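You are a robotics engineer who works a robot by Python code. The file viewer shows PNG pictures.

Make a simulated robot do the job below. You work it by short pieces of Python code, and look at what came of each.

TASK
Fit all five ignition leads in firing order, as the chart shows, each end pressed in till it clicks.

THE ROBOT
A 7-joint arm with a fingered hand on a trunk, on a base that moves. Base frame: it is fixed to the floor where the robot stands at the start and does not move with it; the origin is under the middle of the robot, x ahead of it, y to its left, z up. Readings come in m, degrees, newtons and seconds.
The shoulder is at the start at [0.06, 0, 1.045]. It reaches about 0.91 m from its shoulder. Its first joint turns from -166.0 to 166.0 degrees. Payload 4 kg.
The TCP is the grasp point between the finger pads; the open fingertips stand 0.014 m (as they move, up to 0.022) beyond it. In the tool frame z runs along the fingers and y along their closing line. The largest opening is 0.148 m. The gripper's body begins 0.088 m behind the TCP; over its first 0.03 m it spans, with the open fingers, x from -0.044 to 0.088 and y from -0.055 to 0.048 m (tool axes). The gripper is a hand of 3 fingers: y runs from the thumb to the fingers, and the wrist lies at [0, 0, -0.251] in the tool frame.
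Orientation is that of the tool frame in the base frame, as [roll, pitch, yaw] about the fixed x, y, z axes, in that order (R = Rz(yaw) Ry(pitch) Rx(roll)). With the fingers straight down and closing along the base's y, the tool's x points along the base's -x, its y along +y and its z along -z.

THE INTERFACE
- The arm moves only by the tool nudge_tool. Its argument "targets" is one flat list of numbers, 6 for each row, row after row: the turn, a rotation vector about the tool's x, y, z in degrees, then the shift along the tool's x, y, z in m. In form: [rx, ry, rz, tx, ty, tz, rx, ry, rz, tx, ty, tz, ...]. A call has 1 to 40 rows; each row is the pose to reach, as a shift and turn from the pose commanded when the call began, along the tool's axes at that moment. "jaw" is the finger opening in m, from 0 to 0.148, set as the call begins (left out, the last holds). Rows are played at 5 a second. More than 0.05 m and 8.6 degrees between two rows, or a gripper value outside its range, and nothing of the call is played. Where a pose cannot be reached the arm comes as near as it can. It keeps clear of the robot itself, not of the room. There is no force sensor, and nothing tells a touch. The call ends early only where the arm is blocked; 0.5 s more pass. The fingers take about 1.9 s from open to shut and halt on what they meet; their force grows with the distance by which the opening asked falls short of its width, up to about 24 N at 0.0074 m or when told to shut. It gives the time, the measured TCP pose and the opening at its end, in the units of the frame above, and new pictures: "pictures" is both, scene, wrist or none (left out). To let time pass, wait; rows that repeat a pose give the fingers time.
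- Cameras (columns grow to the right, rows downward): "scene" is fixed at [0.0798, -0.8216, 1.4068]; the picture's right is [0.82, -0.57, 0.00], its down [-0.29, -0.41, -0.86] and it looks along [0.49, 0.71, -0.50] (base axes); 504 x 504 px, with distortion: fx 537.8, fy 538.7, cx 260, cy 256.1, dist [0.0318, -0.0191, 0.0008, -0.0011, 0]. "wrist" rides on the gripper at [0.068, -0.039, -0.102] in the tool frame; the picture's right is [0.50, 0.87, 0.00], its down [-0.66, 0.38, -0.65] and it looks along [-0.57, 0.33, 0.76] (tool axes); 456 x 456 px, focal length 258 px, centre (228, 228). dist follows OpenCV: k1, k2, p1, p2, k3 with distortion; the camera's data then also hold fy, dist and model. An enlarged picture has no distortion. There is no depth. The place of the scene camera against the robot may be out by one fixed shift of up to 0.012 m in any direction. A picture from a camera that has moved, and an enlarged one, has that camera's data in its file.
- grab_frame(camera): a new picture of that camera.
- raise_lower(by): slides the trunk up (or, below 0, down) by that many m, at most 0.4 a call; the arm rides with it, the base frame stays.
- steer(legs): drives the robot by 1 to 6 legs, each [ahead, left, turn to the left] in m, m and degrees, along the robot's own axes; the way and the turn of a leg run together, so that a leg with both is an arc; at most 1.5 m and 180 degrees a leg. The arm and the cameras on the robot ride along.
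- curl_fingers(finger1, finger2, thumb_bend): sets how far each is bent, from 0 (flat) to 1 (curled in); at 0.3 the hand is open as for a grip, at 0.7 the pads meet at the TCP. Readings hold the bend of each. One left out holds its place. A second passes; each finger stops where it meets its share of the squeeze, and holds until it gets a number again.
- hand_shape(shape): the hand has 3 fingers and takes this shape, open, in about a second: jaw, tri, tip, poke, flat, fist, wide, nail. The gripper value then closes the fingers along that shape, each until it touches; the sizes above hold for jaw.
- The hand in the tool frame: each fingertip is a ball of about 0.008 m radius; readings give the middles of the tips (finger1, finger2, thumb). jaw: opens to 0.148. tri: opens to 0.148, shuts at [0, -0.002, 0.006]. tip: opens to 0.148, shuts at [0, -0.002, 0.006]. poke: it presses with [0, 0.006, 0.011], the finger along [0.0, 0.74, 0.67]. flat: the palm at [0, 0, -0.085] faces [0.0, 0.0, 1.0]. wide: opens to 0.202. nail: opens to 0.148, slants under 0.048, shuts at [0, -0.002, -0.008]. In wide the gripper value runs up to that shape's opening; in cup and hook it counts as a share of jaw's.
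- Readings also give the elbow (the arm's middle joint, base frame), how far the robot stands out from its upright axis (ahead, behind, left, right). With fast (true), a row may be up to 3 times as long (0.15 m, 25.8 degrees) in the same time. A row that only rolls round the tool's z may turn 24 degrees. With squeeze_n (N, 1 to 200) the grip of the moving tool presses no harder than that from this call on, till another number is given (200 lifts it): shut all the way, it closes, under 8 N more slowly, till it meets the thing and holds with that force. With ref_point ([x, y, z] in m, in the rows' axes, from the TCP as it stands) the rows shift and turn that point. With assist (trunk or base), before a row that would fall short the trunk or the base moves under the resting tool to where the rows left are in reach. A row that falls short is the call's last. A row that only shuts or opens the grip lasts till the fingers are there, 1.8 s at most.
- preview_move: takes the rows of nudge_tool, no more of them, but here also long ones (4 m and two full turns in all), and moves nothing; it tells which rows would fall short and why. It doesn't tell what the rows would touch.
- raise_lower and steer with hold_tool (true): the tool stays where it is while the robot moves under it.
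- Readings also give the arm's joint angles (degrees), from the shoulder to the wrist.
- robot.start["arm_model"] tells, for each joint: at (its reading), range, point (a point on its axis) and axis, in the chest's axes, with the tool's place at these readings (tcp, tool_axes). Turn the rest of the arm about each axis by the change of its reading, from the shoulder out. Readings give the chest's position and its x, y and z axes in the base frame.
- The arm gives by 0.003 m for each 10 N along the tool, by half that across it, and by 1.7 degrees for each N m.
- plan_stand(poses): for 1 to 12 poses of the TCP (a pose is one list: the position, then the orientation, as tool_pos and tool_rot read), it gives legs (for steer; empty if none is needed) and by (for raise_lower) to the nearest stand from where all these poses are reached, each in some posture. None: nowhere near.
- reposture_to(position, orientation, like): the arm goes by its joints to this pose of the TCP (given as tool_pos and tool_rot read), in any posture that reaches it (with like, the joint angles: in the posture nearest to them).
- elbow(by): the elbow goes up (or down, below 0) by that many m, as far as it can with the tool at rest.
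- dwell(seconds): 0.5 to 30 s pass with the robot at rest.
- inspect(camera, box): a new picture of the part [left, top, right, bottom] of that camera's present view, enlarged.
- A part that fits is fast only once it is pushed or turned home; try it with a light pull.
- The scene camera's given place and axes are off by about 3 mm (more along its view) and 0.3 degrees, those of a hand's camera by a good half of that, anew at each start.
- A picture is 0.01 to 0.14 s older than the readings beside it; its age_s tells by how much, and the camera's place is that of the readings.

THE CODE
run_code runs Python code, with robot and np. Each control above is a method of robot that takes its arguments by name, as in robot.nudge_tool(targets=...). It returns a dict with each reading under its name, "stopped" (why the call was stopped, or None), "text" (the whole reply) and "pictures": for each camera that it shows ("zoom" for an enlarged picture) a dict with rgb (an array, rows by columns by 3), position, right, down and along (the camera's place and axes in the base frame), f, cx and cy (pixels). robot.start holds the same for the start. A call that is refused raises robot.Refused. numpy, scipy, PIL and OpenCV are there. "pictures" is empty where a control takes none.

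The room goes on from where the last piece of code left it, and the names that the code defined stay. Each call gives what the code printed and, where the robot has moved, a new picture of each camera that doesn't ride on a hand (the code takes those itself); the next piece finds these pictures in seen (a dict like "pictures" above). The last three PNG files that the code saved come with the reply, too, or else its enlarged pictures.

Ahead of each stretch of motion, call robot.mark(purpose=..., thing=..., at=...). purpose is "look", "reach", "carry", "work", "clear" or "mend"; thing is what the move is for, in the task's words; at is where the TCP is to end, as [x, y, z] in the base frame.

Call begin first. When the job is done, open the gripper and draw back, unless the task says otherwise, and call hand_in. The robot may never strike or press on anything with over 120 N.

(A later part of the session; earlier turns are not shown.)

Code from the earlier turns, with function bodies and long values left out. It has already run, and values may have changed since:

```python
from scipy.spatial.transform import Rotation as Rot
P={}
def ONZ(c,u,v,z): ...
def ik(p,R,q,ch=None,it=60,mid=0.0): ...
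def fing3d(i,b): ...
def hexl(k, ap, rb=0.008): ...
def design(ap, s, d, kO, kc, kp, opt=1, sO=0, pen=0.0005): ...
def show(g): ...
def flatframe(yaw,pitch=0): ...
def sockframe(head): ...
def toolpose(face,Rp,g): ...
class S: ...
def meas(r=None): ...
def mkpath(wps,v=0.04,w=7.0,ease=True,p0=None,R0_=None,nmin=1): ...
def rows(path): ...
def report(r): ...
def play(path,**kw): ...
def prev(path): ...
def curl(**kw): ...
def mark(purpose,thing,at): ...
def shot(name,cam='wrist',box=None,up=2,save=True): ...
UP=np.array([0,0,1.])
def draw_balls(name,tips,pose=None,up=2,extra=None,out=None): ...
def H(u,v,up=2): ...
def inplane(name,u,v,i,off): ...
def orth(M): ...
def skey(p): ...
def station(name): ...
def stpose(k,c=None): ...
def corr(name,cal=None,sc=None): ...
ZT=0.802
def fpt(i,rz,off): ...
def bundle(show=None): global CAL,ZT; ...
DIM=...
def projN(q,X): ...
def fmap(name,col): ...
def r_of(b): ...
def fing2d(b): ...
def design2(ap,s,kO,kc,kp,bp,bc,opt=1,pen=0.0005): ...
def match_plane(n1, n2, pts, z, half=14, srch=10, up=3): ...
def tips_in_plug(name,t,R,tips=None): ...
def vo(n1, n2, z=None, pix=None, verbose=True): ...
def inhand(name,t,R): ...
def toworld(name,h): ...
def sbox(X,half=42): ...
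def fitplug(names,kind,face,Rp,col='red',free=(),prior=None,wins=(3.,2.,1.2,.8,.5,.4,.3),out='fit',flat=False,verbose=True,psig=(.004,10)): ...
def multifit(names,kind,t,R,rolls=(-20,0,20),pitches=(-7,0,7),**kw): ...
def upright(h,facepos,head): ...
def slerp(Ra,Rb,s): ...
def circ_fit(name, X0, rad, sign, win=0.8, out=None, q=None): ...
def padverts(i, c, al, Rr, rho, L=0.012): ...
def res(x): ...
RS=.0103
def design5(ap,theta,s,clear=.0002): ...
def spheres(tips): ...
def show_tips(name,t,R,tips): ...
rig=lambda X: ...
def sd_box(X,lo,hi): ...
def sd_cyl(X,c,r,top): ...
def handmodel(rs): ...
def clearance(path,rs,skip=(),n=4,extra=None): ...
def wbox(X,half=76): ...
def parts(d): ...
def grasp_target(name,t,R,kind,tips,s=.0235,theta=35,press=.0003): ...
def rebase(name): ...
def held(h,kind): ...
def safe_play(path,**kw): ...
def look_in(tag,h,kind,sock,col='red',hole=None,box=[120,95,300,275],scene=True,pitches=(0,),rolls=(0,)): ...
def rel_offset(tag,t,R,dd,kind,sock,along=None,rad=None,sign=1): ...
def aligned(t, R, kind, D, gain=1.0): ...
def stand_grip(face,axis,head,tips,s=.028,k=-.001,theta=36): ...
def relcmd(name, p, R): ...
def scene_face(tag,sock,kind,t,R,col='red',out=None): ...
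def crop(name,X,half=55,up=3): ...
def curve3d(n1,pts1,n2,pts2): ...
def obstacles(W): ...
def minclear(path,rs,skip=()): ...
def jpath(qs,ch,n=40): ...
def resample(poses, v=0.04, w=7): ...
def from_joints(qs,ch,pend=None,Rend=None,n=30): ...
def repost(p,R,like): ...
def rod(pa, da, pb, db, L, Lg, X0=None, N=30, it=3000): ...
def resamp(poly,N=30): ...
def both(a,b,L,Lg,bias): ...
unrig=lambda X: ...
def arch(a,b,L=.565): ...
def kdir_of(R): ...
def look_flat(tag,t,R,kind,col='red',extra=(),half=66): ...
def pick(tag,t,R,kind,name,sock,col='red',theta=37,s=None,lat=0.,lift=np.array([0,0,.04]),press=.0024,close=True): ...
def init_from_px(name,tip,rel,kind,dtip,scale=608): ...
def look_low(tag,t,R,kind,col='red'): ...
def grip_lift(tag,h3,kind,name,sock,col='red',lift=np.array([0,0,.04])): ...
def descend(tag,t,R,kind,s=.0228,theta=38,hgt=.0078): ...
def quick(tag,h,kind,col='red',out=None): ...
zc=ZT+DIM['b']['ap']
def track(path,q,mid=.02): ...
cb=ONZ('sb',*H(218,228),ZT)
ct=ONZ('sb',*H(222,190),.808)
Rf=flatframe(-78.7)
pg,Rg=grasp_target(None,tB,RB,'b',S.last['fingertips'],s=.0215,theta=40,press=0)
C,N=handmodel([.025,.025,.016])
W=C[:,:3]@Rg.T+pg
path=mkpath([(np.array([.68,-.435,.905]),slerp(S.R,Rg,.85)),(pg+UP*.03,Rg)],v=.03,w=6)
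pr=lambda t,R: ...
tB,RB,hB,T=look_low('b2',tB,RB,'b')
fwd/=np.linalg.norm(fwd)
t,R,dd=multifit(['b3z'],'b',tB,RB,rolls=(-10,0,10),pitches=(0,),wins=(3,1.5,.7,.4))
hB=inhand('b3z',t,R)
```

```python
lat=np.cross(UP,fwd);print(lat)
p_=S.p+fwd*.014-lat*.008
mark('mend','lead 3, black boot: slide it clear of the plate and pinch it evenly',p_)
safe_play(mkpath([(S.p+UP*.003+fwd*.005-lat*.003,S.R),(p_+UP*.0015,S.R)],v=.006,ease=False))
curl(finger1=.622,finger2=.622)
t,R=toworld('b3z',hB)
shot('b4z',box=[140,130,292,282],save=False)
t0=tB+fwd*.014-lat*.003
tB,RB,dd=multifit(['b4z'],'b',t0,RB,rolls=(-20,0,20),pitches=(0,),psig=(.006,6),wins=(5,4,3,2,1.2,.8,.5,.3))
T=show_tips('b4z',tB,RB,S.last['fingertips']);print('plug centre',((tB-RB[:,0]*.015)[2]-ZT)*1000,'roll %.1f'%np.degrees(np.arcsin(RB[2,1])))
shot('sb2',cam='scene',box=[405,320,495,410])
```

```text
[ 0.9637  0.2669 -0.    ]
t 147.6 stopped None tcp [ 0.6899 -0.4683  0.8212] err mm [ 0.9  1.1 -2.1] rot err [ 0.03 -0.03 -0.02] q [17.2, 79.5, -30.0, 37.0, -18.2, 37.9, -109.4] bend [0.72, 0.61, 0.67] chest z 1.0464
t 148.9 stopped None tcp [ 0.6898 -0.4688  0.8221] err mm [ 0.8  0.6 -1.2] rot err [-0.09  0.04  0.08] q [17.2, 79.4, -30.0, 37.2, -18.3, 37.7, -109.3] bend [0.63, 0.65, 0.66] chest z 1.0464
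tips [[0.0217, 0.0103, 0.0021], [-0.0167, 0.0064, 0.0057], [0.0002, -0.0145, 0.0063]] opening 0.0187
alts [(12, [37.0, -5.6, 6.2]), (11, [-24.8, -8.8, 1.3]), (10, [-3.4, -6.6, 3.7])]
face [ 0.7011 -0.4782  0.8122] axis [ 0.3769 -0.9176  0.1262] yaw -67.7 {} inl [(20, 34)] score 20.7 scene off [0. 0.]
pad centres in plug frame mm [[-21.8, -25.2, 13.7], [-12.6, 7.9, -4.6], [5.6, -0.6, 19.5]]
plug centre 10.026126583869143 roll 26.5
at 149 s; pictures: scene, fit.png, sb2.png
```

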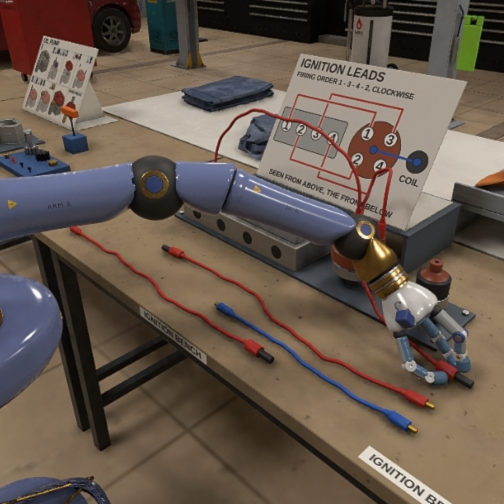

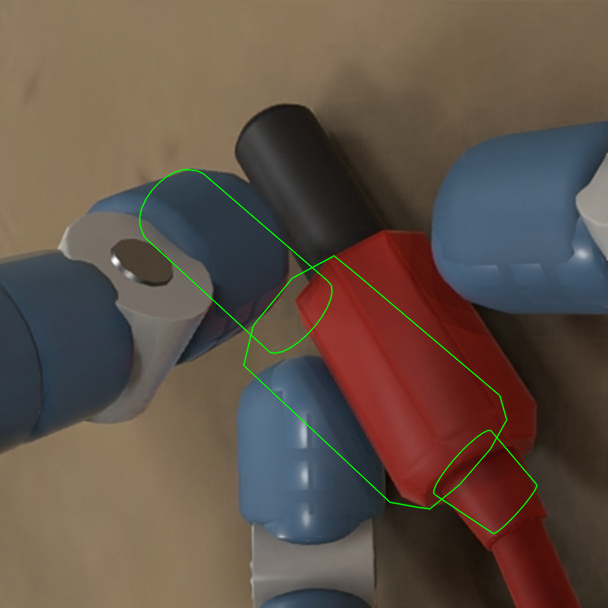

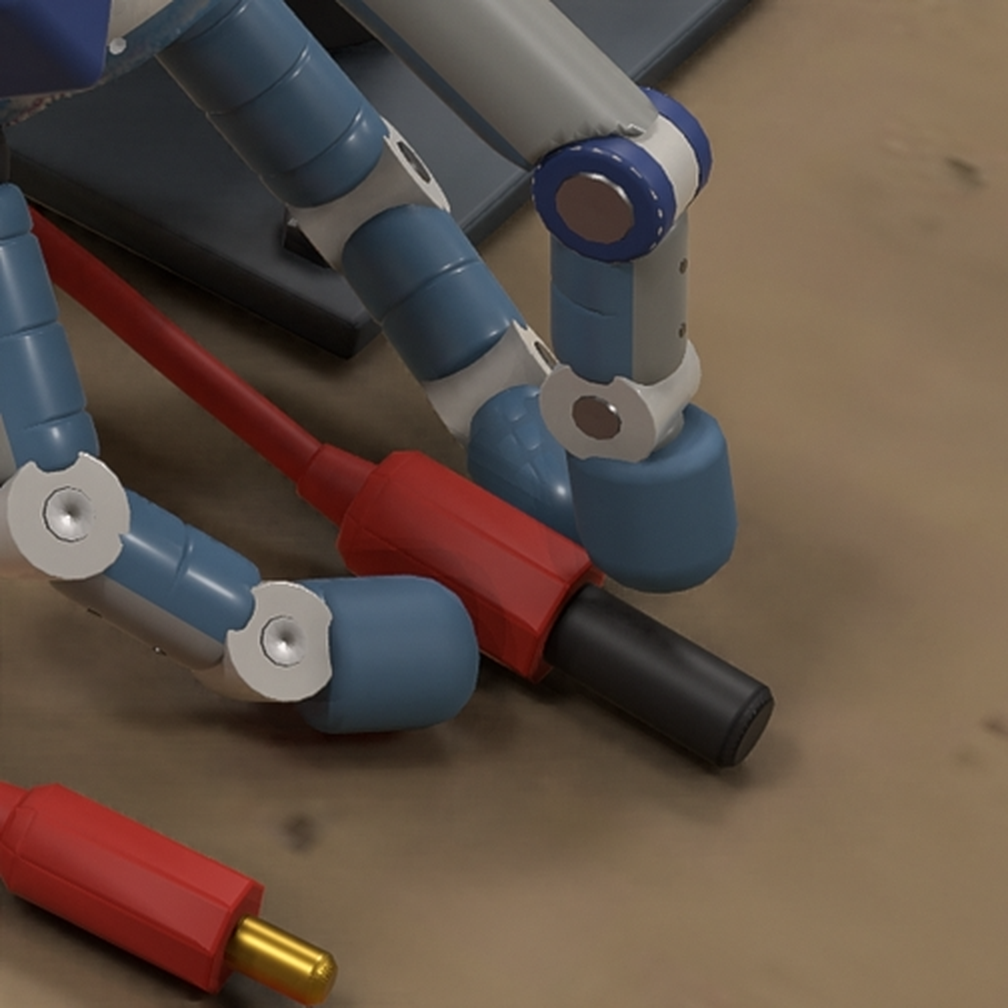

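```python
a=ONZ('sb2',*H(750,725),zc);b=ONZ('sb2',*H(312,472),zc);print(a,b)
yaw=np.degrees(np.arctan2(*(a-b)[[1,0]]));Rf=flatframe(yaw);t0=a-Rf[:,0]*DIM['b']['Lp']
shot('b4z',box=[140,130,292,282],save=False)
pr=lambda t,R:[((t+R@[-.012,0,0])[2]-zc-.0001)/.001,R[2,0]/np.radians(5)]
tB,RB,dd=multifit(['b4z','sb2'],'b',t0,Rf,rolls=(-15,0,15),pitches=(0,5),prior=pr,psig=(.006,10),wins=(5,4,3,2,1.2,.8,.5,.3))
T=show_tips('b4z',tB,RB,S.last['fingertips']);print('plug centre',((tB-RB[:,0]*.015)[2]-ZT)*1000,'roll %.1f'%np.degrees(np.arcsin(RB[2,1])))
Rf=flatframe(np.degrees(np.arctan2(RB[1,0],RB[0,0])));print('corner',(ct-tB)@Rf*1000);show_tips('b4z',tB,Rf,S.last['fingertips'])
```

```text
[ 0.6937 -0.5043  0.8101] [ 0.6856 -0.4362  0.8101]
alts [(245, [0.4, 4.7, 3.4]), (244, [0.4, 4.7, 3.4]), (244, [0.4, 4.7, 3.4]), (244, [0.4, 4.7, 3.4]), (178, [-6.2, 4.8, 4.1])]
face [ 0.6905 -0.4778  0.8092] axis [ 0.1771 -0.9809 -0.0809] yaw -79.8 {} inl [(144, 147), (117, 131)] score 245.7 scene off [-0.5 -0.8]
pad centres in plug frame mm [[-13.0, -22.2, 0.3], [-11.8, 16.7, -0.2], [5.8, 2.2, 21.2]]
plug centre 10.123137308765905 roll 0.5
corner [-55.0483  38.0981  -1.2394]
pad centres in plug frame mm [[-13.0, -22.2, 1.1], [-11.8, 16.7, 0.9], [7.5, 2.0, 20.7]]
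at 149 s; pictures: fit.png
```

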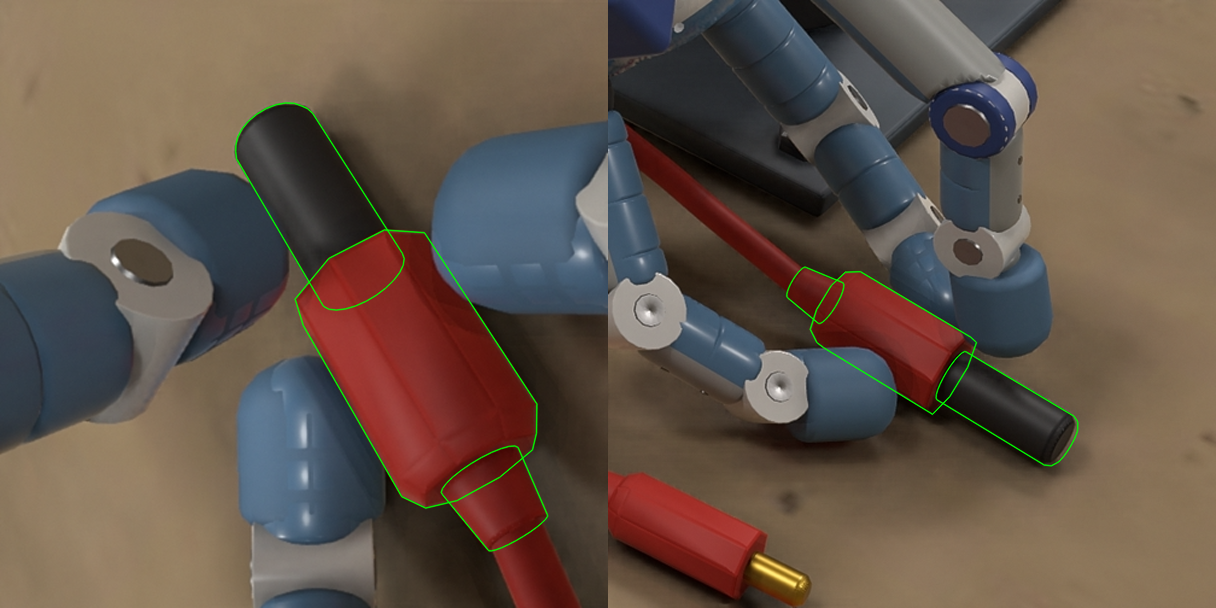

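```python
curl(finger1=.625,finger2=.62)
shot('b5z',box=[140,130,292,282],save=False)
tB,RB,dd=fitplug(['b5z'],'b',tB,RB,wins=(3,2,1.2,.8,.5,.3))
T=show_tips('b5z',tB,RB,S.last['fingertips']);print('plug centre',((tB-RB[:,0]*.015)[2]-ZT)*1000,'roll %.1f'%np.degrees(np.arcsin(RB[2,1])))
```

```text
t 149.8 stopped None tcp [ 0.69   -0.4688  0.8222] err mm [ 1.   0.6 -1.1] rot err [-0.09  0.04  0.18] q [17.2, 79.4, -30.0, 37.2, -18.3, 37.7, -109.4] bend [0.62, 0.62, 0.66] chest z 1.0464
tips [[0.0193, 0.0122, 0.0063], [-0.0205, 0.0116, 0.0059], [0.0002, -0.0145, 0.0063]] opening 0.0189
face [ 0.6905 -0.4777  0.8092] axis [ 0.1788 -0.9803 -0.0841] yaw -79.7 {} inl [(146, 149)] score 138.8 scene off [0. 0.]
pad centres in plug frame mm [[-9.4, -20.7, -1.9], [-13.8, 21.8, -2.5], [5.7, 2.1, 21.4]]
plug centre 10.175606700937202 roll -0.0
at 150 s; pictures: scene, fit.png
```

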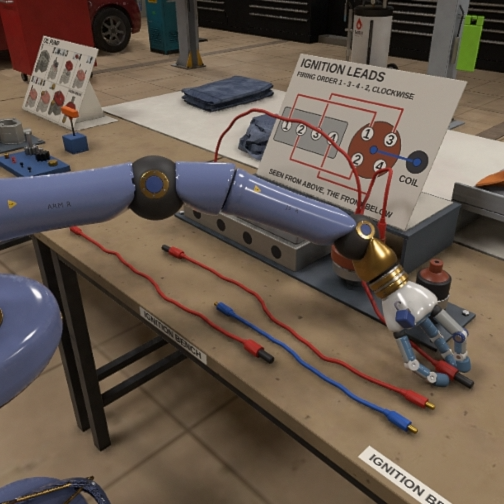

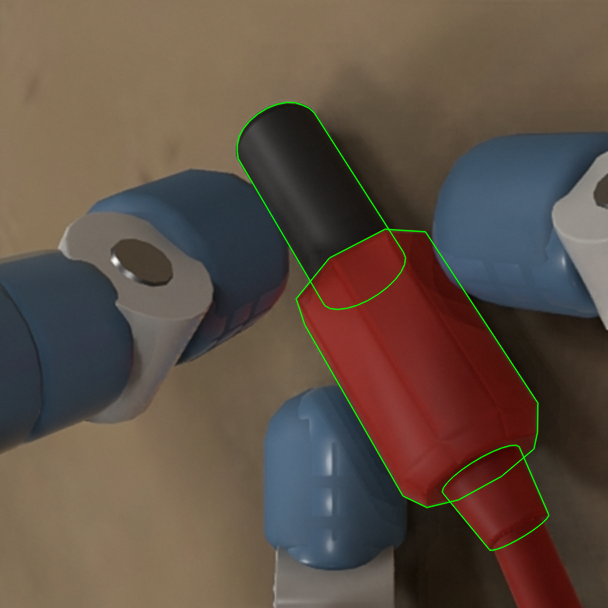

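```python
pg,Rg=grasp_target(None,tB,RB,'b',S.last['fingertips'],s=.0235,theta=42,press=RS-.009)
pc,Rc=relcmd('b5z',pg,Rg);print((pc-S.p)*1000)
clearance([(pg,Rg)],[.024,.024,.0145],n=3)
safe_play(mkpath([(pc,Rc)],v=.006,w=3,nmin=3))
tB,RB,hB,T=look_low('b6',tB,RB,'b');print(S.last['fingertips'])
```

```text
[-2.9268 11.124   1.2712]
clearance [('bench', np.float64(-1.0), 'f1.0', 0), ('plate', np.float64(2.1), 'f2.1', 0), ('coilbody', np.float64(27.6), 'palm', 0)]
t 151.0 stopped None tcp [ 0.6872 -0.4575  0.8226] err mm [ 1.1  0.8 -2. ] rot err [0.29 0.15 0.34] q [17.6, 81.8, -29.7, 30.2, -17.0, 46.3, -106.9] bend [0.62, 0.62, 0.66] chest z 1.0464
alts [(125, [-0.5, 0.0, -0.0]), (124, [-0.5, 0.0, -0.0]), (107, [-7.3, 2.2, 1.5])]
face [ 0.6904 -0.4777  0.809 ] axis [ 0.1785 -0.9803 -0.0844] yaw -79.7 {} inl [(132, 135)] score 125.0 scene off [0. 0.]
pad centres in plug frame mm [[-23.0, -20.3, -1.9], [-23.8, 22.5, -1.5], [-5.4, 0.7, 21.5]]
pad heights over bench [8.9512 8.969 ] plug centre 9.932576536334725 roll -0.5
[[0.0193, 0.0122, 0.0063], [-0.0205, 0.0116, 0.0059], [0.0002, -0.0145, 0.0063]]
at 151 s; pictures: scene, fit.png
```

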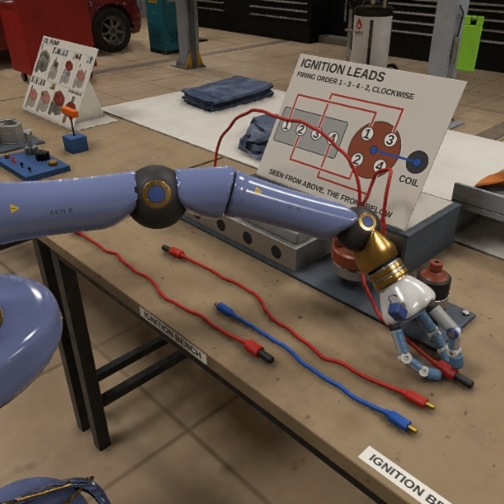

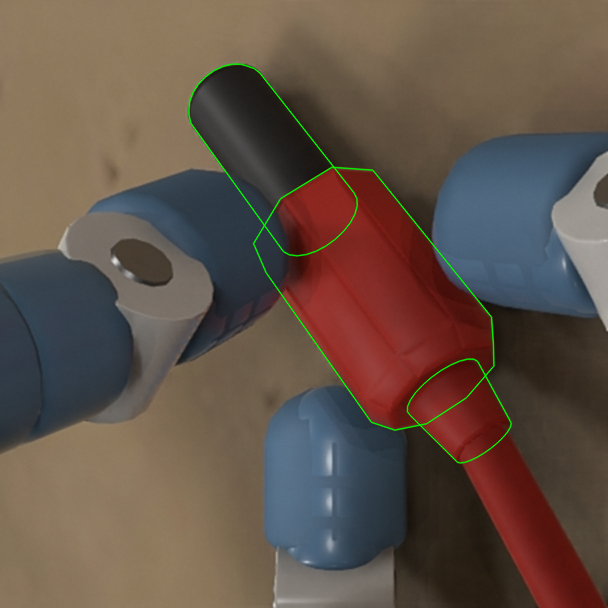

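```python
mark('reach','lead 3, black boot',S.p)
curl(finger1=.9,finger2=.9)
hB,T,sc=quick('b7z',hB,'b',out='fit')
HEAD=10
p1,R1=upright(hB,P['e3']+UP*(.0286+.008),HEAD);print(p1)
qn=np.array(S.last['joint angles'])
wps=[(S.p+np.array([-.008,.003,.045]),S.R),(np.array([.60,-.37,.98]),slerp(S.R,R1,.25)),(np.array([.58,-.13,1.04]),slerp(S.R,R1,.7)),(p1+np.array([-.04,-.015,.03]),R1),(p1,R1)]
path=mkpath(wps,v=.035,w=7)
print(len(path),robot.preview_move(targets=rows(path))['text'][:300]);print(np.round(track(path,qn)[::3]))
clearance(path[2:],[.018,.018,.0145],extra=held(hB,'b'),n=6)
```

```text
t 152.0 stopped None tcp [ 0.6871 -0.4576  0.8224] err mm [ 1.   0.7 -2.2] rot err [0.29 0.15 0.34] q [17.6, 81.8, -29.7, 30.2, -17.0, 46.3, -107.0] bend [0.67, 0.67, 0.66] chest z 1.0464
tips [[0.015, 0.0048, 0.004], [-0.016, 0.0044, 0.0043], [0.0002, -0.0145, 0.0063]] opening 0.0109
b7z score 103 pads [[-23.6, -14.2, -3.7], [-23.4, 15.6, -2.5], [-7.8, -0.8, 17.2]] theta 32.9 yaw -0.1
[0.7008 0.0548 0.9563]
23 every row is in reach
fingertips at the last pose, as now bent (base frame): [[0.704, 0.072, 0.956], [0.709, 0.042, 0.956], [0.691, 0.054, 0.943]]
[[  17.   79.  -29.   34.  -18.   46. -107.    0.]
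 [  14.   59.  -26.   54.  -15.   47. -104.    0.]
 [  11.   43.  -24.   69.  -10.   51.  -96.    0.]
 [   7.   33.  -22.   76.   -3.   57.  -82.    0.]
 [   1.   24.  -22.   85.    5.   56.  -65.    0.]
 [  -7.   18.  -20.   95.   11.   48.  -47.    0.]
 [ -13.   21.  -18.   98.   18.   36.  -31.    0.]
 [ -14.   32.  -15.   91.   25.   27.  -26.    0.]]
clearance [('cover', np.float64(8.1), 'held', 20), ('block', np.float64(39.6), 'held', 20), ('cable 1', np.float64(44.3), 'palm', 20), ('coilbody', np.float64(55.0), 'f2.2', 0), ('coil', np.float64(71.2), 'f2.2', 0), ('bench', np.float64(79.0), 'held', 0)]
at 152 s; pictures: scene, fit.png
```

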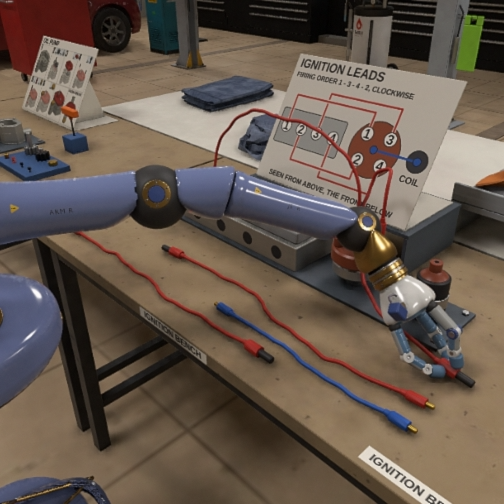

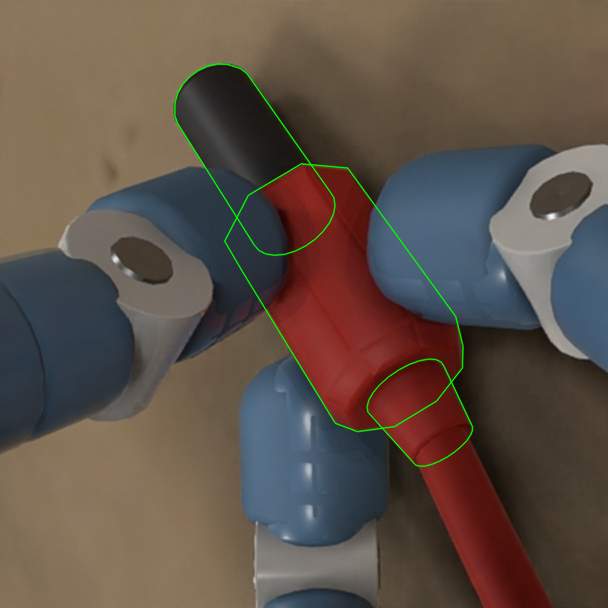

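```python
mark('carry','lead 3, black boot, to cylinder 3',p1)
safe_play(path[:3])
hB2,T2,sc=quick('b8z',hB,'b',out='fit')
if sc>60 and abs(T2[:2,2].mean())<4.2 and T2[:2,0].mean()>-26:
    hB=hB2;p1,R1=upright(hB,P['e3']+UP*(.0286+.008),HEAD)
    wps=[(np.array([.60,-.37,.98]),slerp(S.R,R1,.25)),(np.array([.58,-.13,1.04]),slerp(S.R,R1,.7)),(p1+np.array([-.04,-.015,.03]),R1),(p1,R1)]
    safe_play(mkpath(wps,v=.035,w=7))
    t,R,hB,dd=look_in('b9',hB,'b','e3',box=[120,95,300,275])
    D=rel_offset('b9',t,R,dd,'b','e3')
    print(S.last['fingertips']);print(np.round((spheres(S.last['fingertips'])-hB[0])@hB[1]*1000,1))
shot('sc',cam='scene')
```

```text
t 153.0 stopped None tcp [ 0.6618 -0.4427  0.8988] err mm [ 0.1  2.  -4.1] rot err [ 0.27 -0.04  0.1 ] q [14.0, 66.7, -30.4, 46.9, -12.5, 45.6, -108.0] bend [0.66, 0.67, 0.66] chest z 1.0449
b8z score 116 pads [[-24.2, -14.8, -2.3], [-24.0, 15.0, -1.6], [-7.9, -1.1, 18.0]] theta 34.3 yaw -0.3
t 157.7 stopped None tcp [0.7003 0.0578 0.9572] err mm [0.7 2.7 0.6] rot err [0.02 0.04 0.1 ] q [-17.2, 33.7, -19.0, 90.7, 32.7, 25.8, -30.9] bend [0.67, 0.67, 0.65] chest z 1.045
face [0.7093 0.0596 0.9333] axis [ 0.0363  0.0667 -0.9971] yaw 61.5 {} inl [(119, 123), (90, 95)] score 185.1 scene off [-1.3 -0.6]
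in hand [ 0.5 -5.8 24.4] [ 0.054  -0.5232  0.8505] slid [-0.  -0.9 -0.9] | tip-socket mm [2.7 5.4 8.3] face-socket [ 1.7  3.5 36.8] tilt deg [2.1 3.8]
b9z socket [ 0.2 -0.1  0. ] 0.01492 76
b9s socket [ 0.  -0.1  0. ] 0.01498 91
relative mm [1.46 5.92 9.19] resid [0.18]
[[0.0152, 0.006, 0.0034], [-0.0149, 0.0039, 0.0036], [0.0004, -0.0161, 0.0055]]
[[-23.9 -16.2  -1. ]
 [-25.   13.2  -2.3]
 [ -8.6   1.2  20.2]]
at 158 s; pictures: scene, fit.png, sc.png
```

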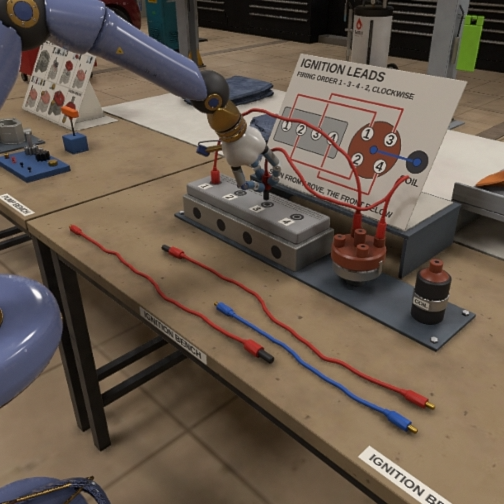

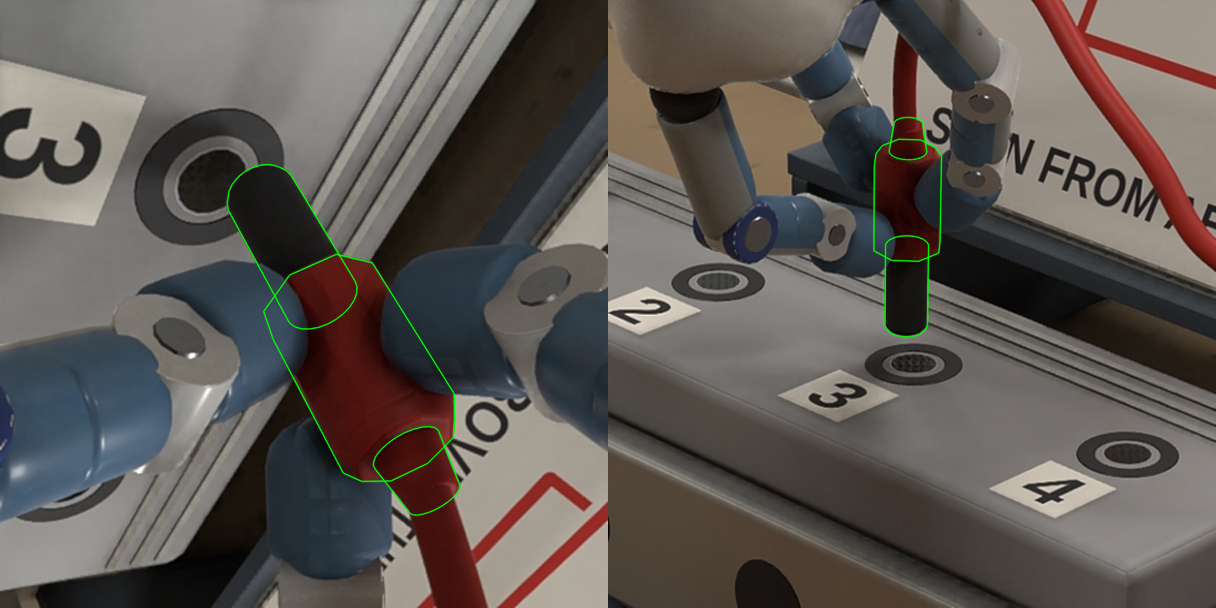

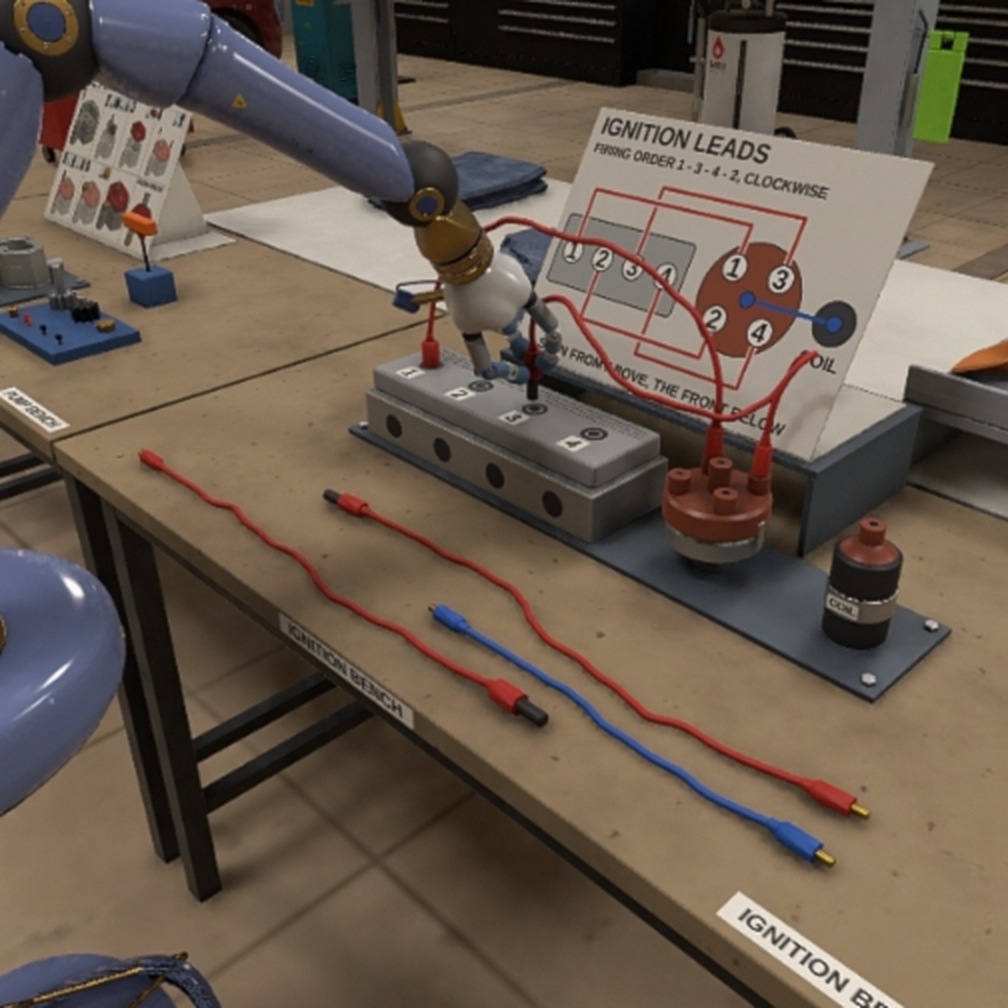

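```python
pa,Ra=aligned(t,R,'b',D,gain=.8)
mark('work','lead 3, black boot, into cylinder 3',pa-UP*(D[2]+.0286))
safe_play(mkpath([(pa-UP*(D[2]-.003),Ra)],v=.004,w=2,nmin=3))
t,R,hB,dd=look_in('b10',hB,'b','e3',box=[120,95,300,275])
D=rel_offset('b10',t,R,dd,'b','e3')
print(S.last['fingertips']);print(np.round((spheres(S.last['fingertips'])-hB[0])@hB[1]*1000,1))
```

```text
t 159.0 stopped None tcp [0.6997 0.0535 0.949 ] err mm [ 0.   1.5 -2. ] rot err [-0.01 -0.12  0.26] q [-20.4, 35.2, -22.6, 89.3, 29.3, 27.6, -27.7] bend [0.66, 0.67, 0.65] chest z 1.045
face [0.7076 0.0546 0.9261] axis [ 0.0175  0.0139 -0.9998] yaw 38.4 {} inl [(110, 115), (81, 90)] score 172.5 scene off [-1.7 -1. ]
in hand [ 0.8 -5.8 24.3] [ 0.0538 -0.5155  0.8552] slid [-0.1 -0.3  0.1] | tip-socket mm [ 0.4 -1.1  1. ] face-socket [-0.1 -1.5 29.5] tilt deg [1.  0.8]
b10z socket [-0.6 -0.2  0. ] 0.01476 76
b10s socket [-0.  -0.1  0. ] 0.01498 79
relative mm [-0.78 -0.12  2.38] resid [0.53]
[[0.0152, 0.006, 0.0034], [-0.0149, 0.0039, 0.0036], [0.0004, -0.0161, 0.0055]]
[[-23.8 -15.9  -1.5]
 [-24.9  13.5  -2.5]
 [ -8.7   1.3  20.1]]
at 159 s; pictures: scene, fit.png
```

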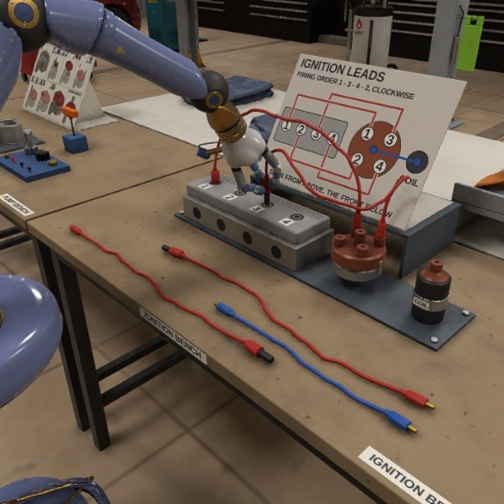

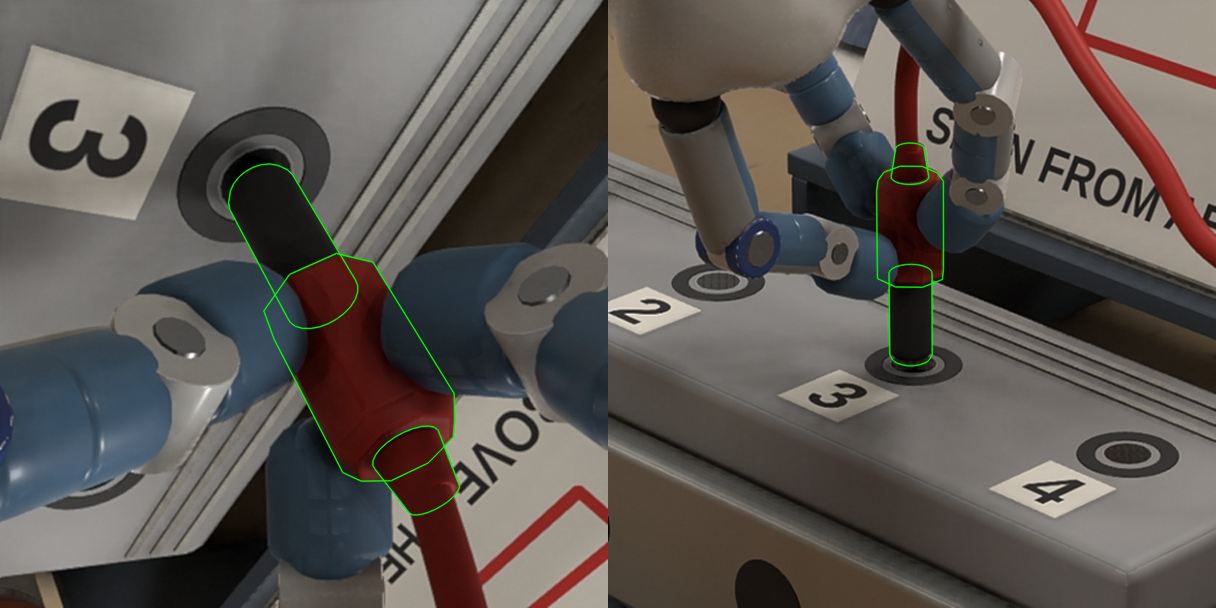

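```python
def insert_path(t,R,D,kind,head,dth,first,total,lead,fpin=.024,v=.004):
    """tip over the hole, down `first`, then steepen by dth about the pinch while going to `total` depth"""
    tip=t+R[:,0]*DIM[kind]['Lp'];pin=t-R[:,0]*fpin;Dxy=np.r_[D[:2],0]
    off=np.r_[(pin-tip)[:2],0]+Dxy;fw=np.array([np.cos(np.radians(head)),np.sin(np.radians(head)),0])
    for sg in (1,-1):
        Q=Rot.from_rotvec(S.R[:,0]*np.radians(dth)*sg).as_matrix()
        if (Q@S.R)[2,2]<=S.R[2,2]+1e-9: break
    pA=S.p-Dxy;pB=pA-UP*(D[2]+first)
    mid=min(total,first+.011);f=lambda d,l:pin-off-UP*(D[2]+d)+fw*l+Q@(S.p-pin)
    wps=[(pB,S.R),(f(mid,lead*(mid-first)/(total-first)*.6),Q@S.R)]
    if total>mid+1e-4: wps.append((f(total,lead),Q@S.R))
    return [(pA,S.R)]+mkpath(wps,v=v,w=3,p0=pA,ease=False)
Dm=np.array([-.0005,-.0004,.002])
path=insert_path(t,R,Dm,'b',10,8,.007,.032,.001)
print(len(path));clearance(path[-1:],[.017,.017,.016],n=4)
safe_play(path)
t,R,hB,dd=look_in('b11',(hB[0],Rot.from_rotvec([0,0,0]).as_matrix()@hB[1]),'b','e3',box=[120,95,300,275],pitches=(-8,0,8))
print(S.last['fingertips']);print(np.round((spheres(S.last['fingertips'])-hB[0])@hB[1]*1000,1))
```

```text
10
clearance [('cover', np.float64(-1.7), 'f3.0', 0), ('block', np.float64(29.8), 'f3.0', 0), ('cable 1', np.float64(44.8), 'wrist', 0), ('stand', np.float64(75.9), 'f1.0', 0)]
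t 161.4 stopped None tcp [0.7019 0.0549 0.9248] err mm [-0.4  1.5  6.7] rot err [ 0.15 -0.49  0.18] q [-20.7, 41.5, -24.7, 80.9, 26.6, 37.5, -23.1] bend [0.66, 0.67, 0.65] chest z 1.045
alts [(117, [0.4, 4.8, -0.3]), (107, [-3.1, 5.0, -0.1]), (92, [-4.5, 2.6, -2.1])]
face [0.7076 0.0554 0.9036] axis [-0.0296  0.0079 -0.9995] yaw 165.1 {} inl [(75, 87), (49, 61)] score 115.6 scene off [-0.1 -1.1]
in hand [ 1.5 -3.1 22.1] [ 0.0546 -0.4417  0.8955] slid [-3.2 -1.  -1.2] | tip-socket mm [ -0.9  -0.6 -21.5] face-socket [-0.1 -0.8  7.1] tilt deg [-1.7  0.5]
[[0.0152, 0.0079, 0.004], [-0.0156, 0.005, 0.0033], [0.0004, -0.0161, 0.0055]]
[[-20.  -15.9  -2.6]
 [-22.1  15.3  -3.7]
 [ -7.2   2.3  20.7]]
at 161 s; pictures: scene, fit.png
```

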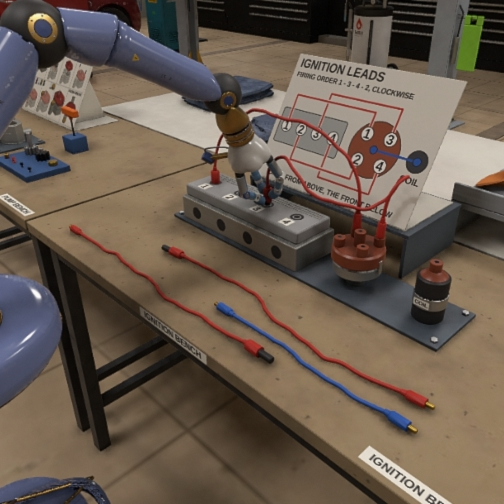

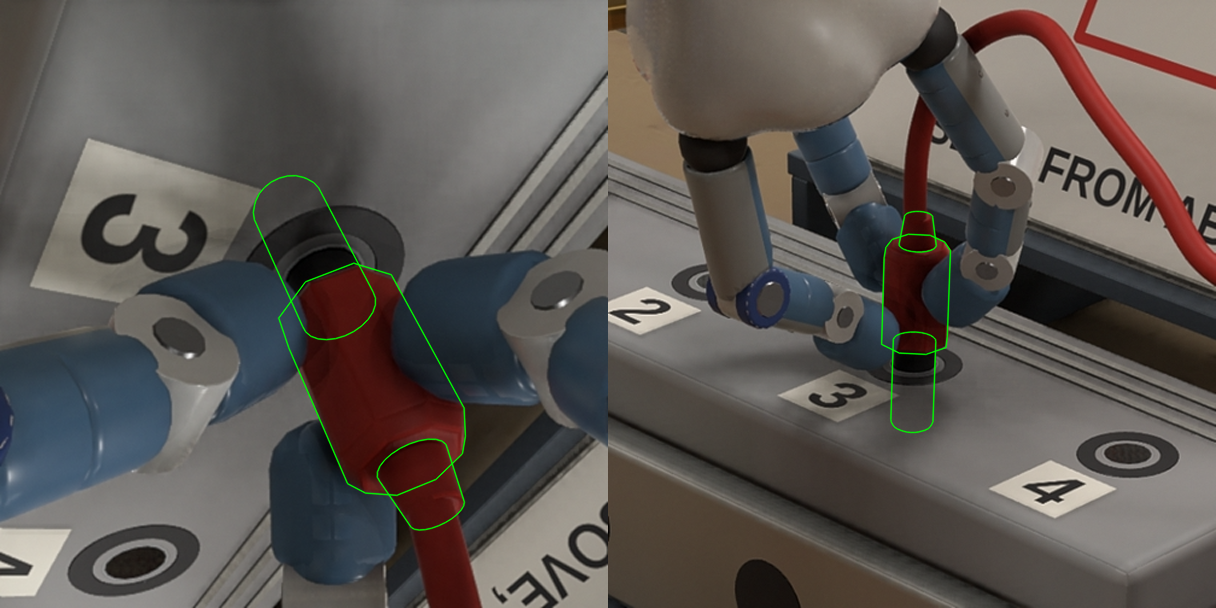

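```python
pm,Rm=meas()
mark('work','lead 3, black boot: press home by its shoulder',pm)
safe_play(mkpath([(pm-np.array([0,.0012,-.001]),S.R)],v=.005,nmin=2,ease=False))
curl(finger1=.625,finger2=.625)
t,R,hB,dd=look_in('b12',hB,'b','e3',box=[120,95,300,275],pitches=(-4,0,4))
print(np.round((spheres(S.last['fingertips'])-hB[0])@hB[1]*1000,1))
```

```text
t 162.2 stopped None tcp [0.6994 0.0546 0.9249] err mm [-2.5  0.9 -0.9] rot err [-0.05  0.08  0.15] q [-20.8, 41.5, -24.9, 80.5, 26.2, 38.5, -22.7] bend [0.66, 0.67, 0.65] chest z 1.0455
t 163.5 stopped None tcp [0.7004 0.0546 0.9281] err mm [-1.5  0.9  2.3] rot err [ 0.07 -0.    0.26] q [-20.8, 41.4, -24.9, 80.5, 26.2, 38.6, -22.7] bend [0.62, 0.62, 0.67] chest z 1.0457
tips [[0.0205, 0.0108, 0.0059], [-0.0197, 0.011, 0.0059], [0.0004, -0.0148, 0.0058]] opening 0.0184
alts [(148, [0.9, 1.1, 0.3]), (148, [0.9, 1.1, 0.3]), (147, [0.9, 1.1, 0.3])]
face [0.7078 0.0548 0.9027] axis [-0.0177  0.0034 -0.9998] yaw 169.0 {} inl [(98, 105), (62, 73)] score 150.5 scene off [-0.8 -0.3]
in hand [ 0.2 -3.4 26.4] [ 0.0479 -0.4248  0.904 ] slid [ 4.   1.4 -1.7] | tip-socket mm [ -0.4  -1.3 -22.5] face-socket [ 0.2 -1.4  6.1] tilt deg [-1.   0.2]
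[[-23.3 -22.6  -4.1]
 [-25.2  19.4  -7.2]
 [-11.9   1.3  20.9]]
at 163 s; pictures: scene, fit.png
```

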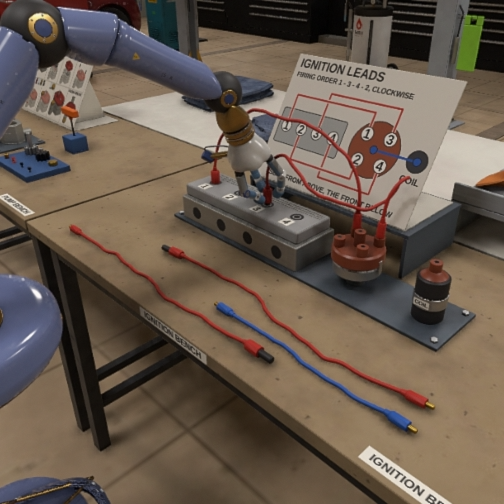

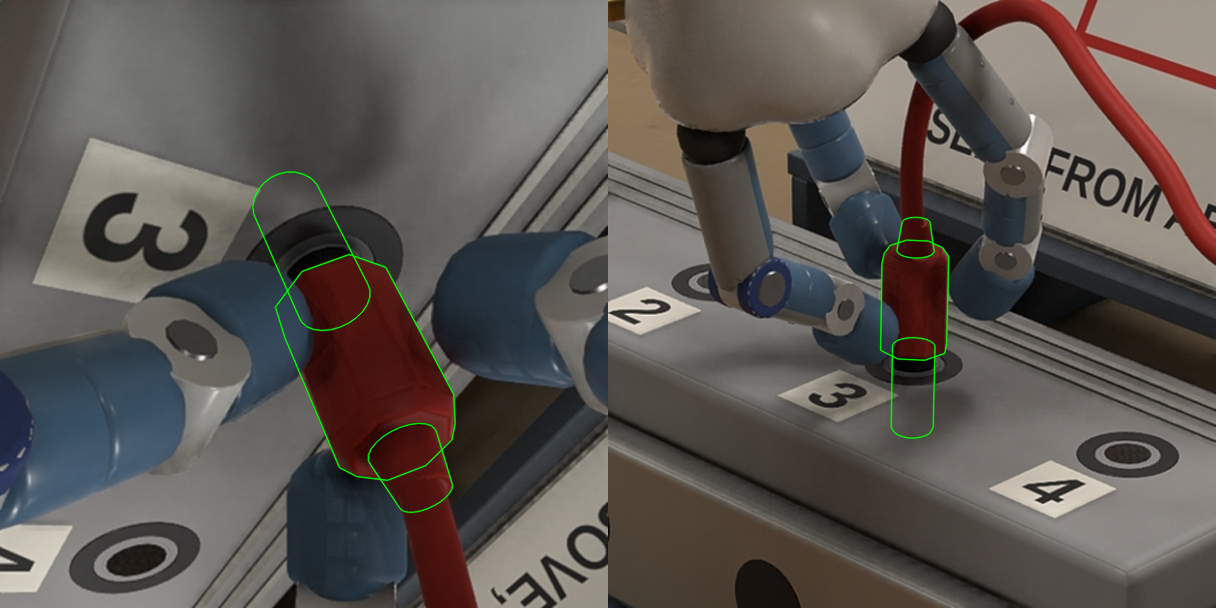

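```python
TIPN=[[0.013,0.005,0.004],[-0.013,0.005,0.004],[0.0002,-0.0148,0.006]]
def to_shoulder(t,R,head,s,tips=TIPN,k=0.0,dth=0):
    pm,Rm=meas();sp=spheres(tips);mid=(sp[0]+sp[1])/2
    fw=np.array([np.cos(np.radians(head)),np.sin(np.radians(head)),0])
    for sg in (1,-1):
        Q=Rot.from_rotvec(S.R[:,0]*np.radians(dth)*sg).as_matrix()
        if (Q@S.R)[2,2]*np.sign(dth or 1)<=S.R[2,2]*np.sign(dth or 1)+1e-9: break
    pg=t-R[:,0]*s-fw*k-(Q@Rm)@mid
    print('move',np.round((pg-pm)*1000,1),'thumb rel face',np.round((pg+Q@Rm@sp[2]-t)*1000,1))
    return S.p+pg-pm,Q@S.R
pc,Rc=to_shoulder(t,R,10,.0335)
safe_play(mkpath([(pc,Rc)],v=.006,nmin=2,ease=False))
curl(finger1=.9,finger2=.9)
t,R,hB,dd=look_in('b13',inhand('b12z',t-UP*.009,R),'b','e3',box=[120,95,300,275],pitches=(-4,0,4))
print(np.round((spheres(S.last['fingertips'])-hB[0])@hB[1]*1000,1))
```

```text
move [-0.9 -1.4  9.5] thumb rel face [-20.9  -4.4  21.5]
t 164.2 stopped None tcp [0.6995 0.0535 0.935 ] err mm [-1.5  1.2 -0.3] rot err [ 0.07 -0.    0.26] q [-20.9, 40.6, -25.2, 80.1, 25.7, 39.6, -22.4] bend [0.62, 0.62, 0.67] chest z 1.0457
t 165.5 stopped None tcp [0.7012 0.0551 0.9367] err mm [0.2 2.8 1.4] rot err [ 0.09 -0.1   0.16] q [-20.9, 40.7, -25.2, 80.0, 25.7, 39.6, -22.3] bend [0.68, 0.69, 0.65] chest z 1.0457
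tips [[0.0132, 0.0064, 0.0031], [-0.0122, 0.0046, 0.0031], [0.0003, -0.0162, 0.0053]] opening 0.0099
alts [(93, [-0.5, 2.3, 0.2]), (92, [-0.5, 2.3, 0.2]), (92, [-0.5, 2.3, 0.2])]
face [0.7077 0.0557 0.902 ] axis [ 0.0243  0.0037 -0.9997] yaw 8.6 {} inl [(52, 64), (44, 54)] score 91.5 scene off [-0.5 -0.1]
in hand [ 1.5 -8.5 34.4] [ 0.0409 -0.3881  0.9207] slid [ 0.4 -0.8  1.5] | tip-socket mm [  0.7  -0.4 -23.1] face-socket [ 0.  -0.5  5.4] tilt deg [1.4 0.2]
[[-33.8 -14.1  -2.5]
 [-34.5  12.3  -3.6]
 [-22.    2.1  20.2]]
at 165 s; pictures: scene, fit.png
```

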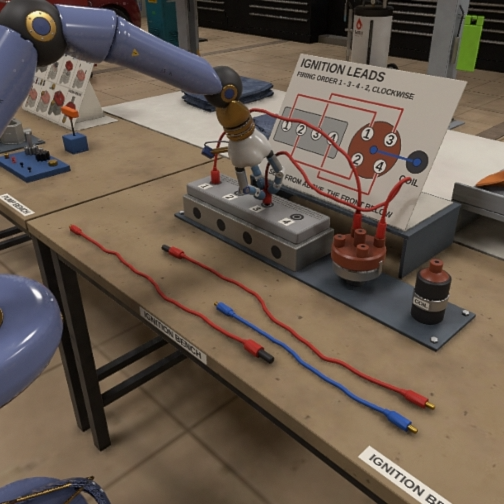

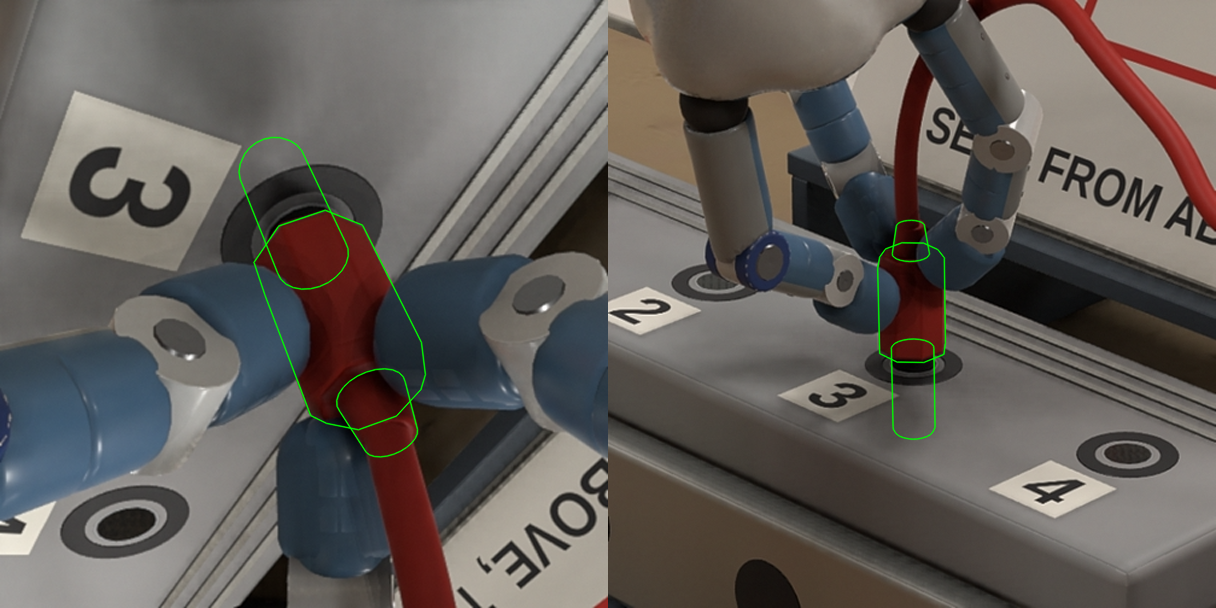

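```python
fw=np.array([np.cos(np.radians(10)),np.sin(np.radians(10)),0])
safe_play(mkpath([(S.p-UP*.013+fw*.0015,S.R)],v=.003,ease=False))
t,R,hB,dd=look_in('b14',hB,'b','e3',box=[120,95,300,275],pitches=(-4,0,4))
print(S.last['fingertips']);print(np.round((spheres(S.last['fingertips'])-hB[0])@hB[1]*1000,1))
def close_view(name,sock,half=21,dz=.015):
    b=sbox(P[sock]+dz*UP);c=[(b[0]+b[2])/2,(b[1]+b[3])/2];shot(name,cam='scene',box=[c[0]-half,c[1]-half,c[0]+half,c[1]+half])
close_view('cv','e3')
```

```text
t 166.7 stopped None tcp [0.7017 0.0551 0.9278] err mm [-0.8  2.6  5.5] rot err [ 0.12 -0.3   0.17] q [-20.6, 41.4, -24.7, 80.3, 26.1, 38.3, -22.7] bend [0.68, 0.69, 0.67] chest z 1.046
alts [(81, [-2.3, -0.2, -0.1]), (80, [0.3, -0.5, 0.1]), (80, [-2.3, -0.2, -0.1])]
face [0.7075 0.056  0.895 ] axis [ 0.0215  0.0013 -0.9998] yaw 3.3 {} inl [(48, 56), (34, 45)] score 79.0 scene off [-0.1 -0.5]
in hand [ 1.3 -8.5 33. ] [ 0.0385 -0.3958  0.9175] slid [-1.2  0.2  0.5] | tip-socket mm [  0.5  -0.2 -30.1] face-socket [-0.2 -0.2 -1.6] tilt deg [1.2 0.1]
[[0.0125, 0.0061, 0.002], [-0.012, 0.0045, 0.0024], [0.0005, -0.0151, 0.0076]]
[[-33.5 -13.5  -2. ]
 [-33.9  12.1  -3.5]
 [-18.9   1.9  17.9]]
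at 167 s; pictures: scene, fit.png, cv.png
```

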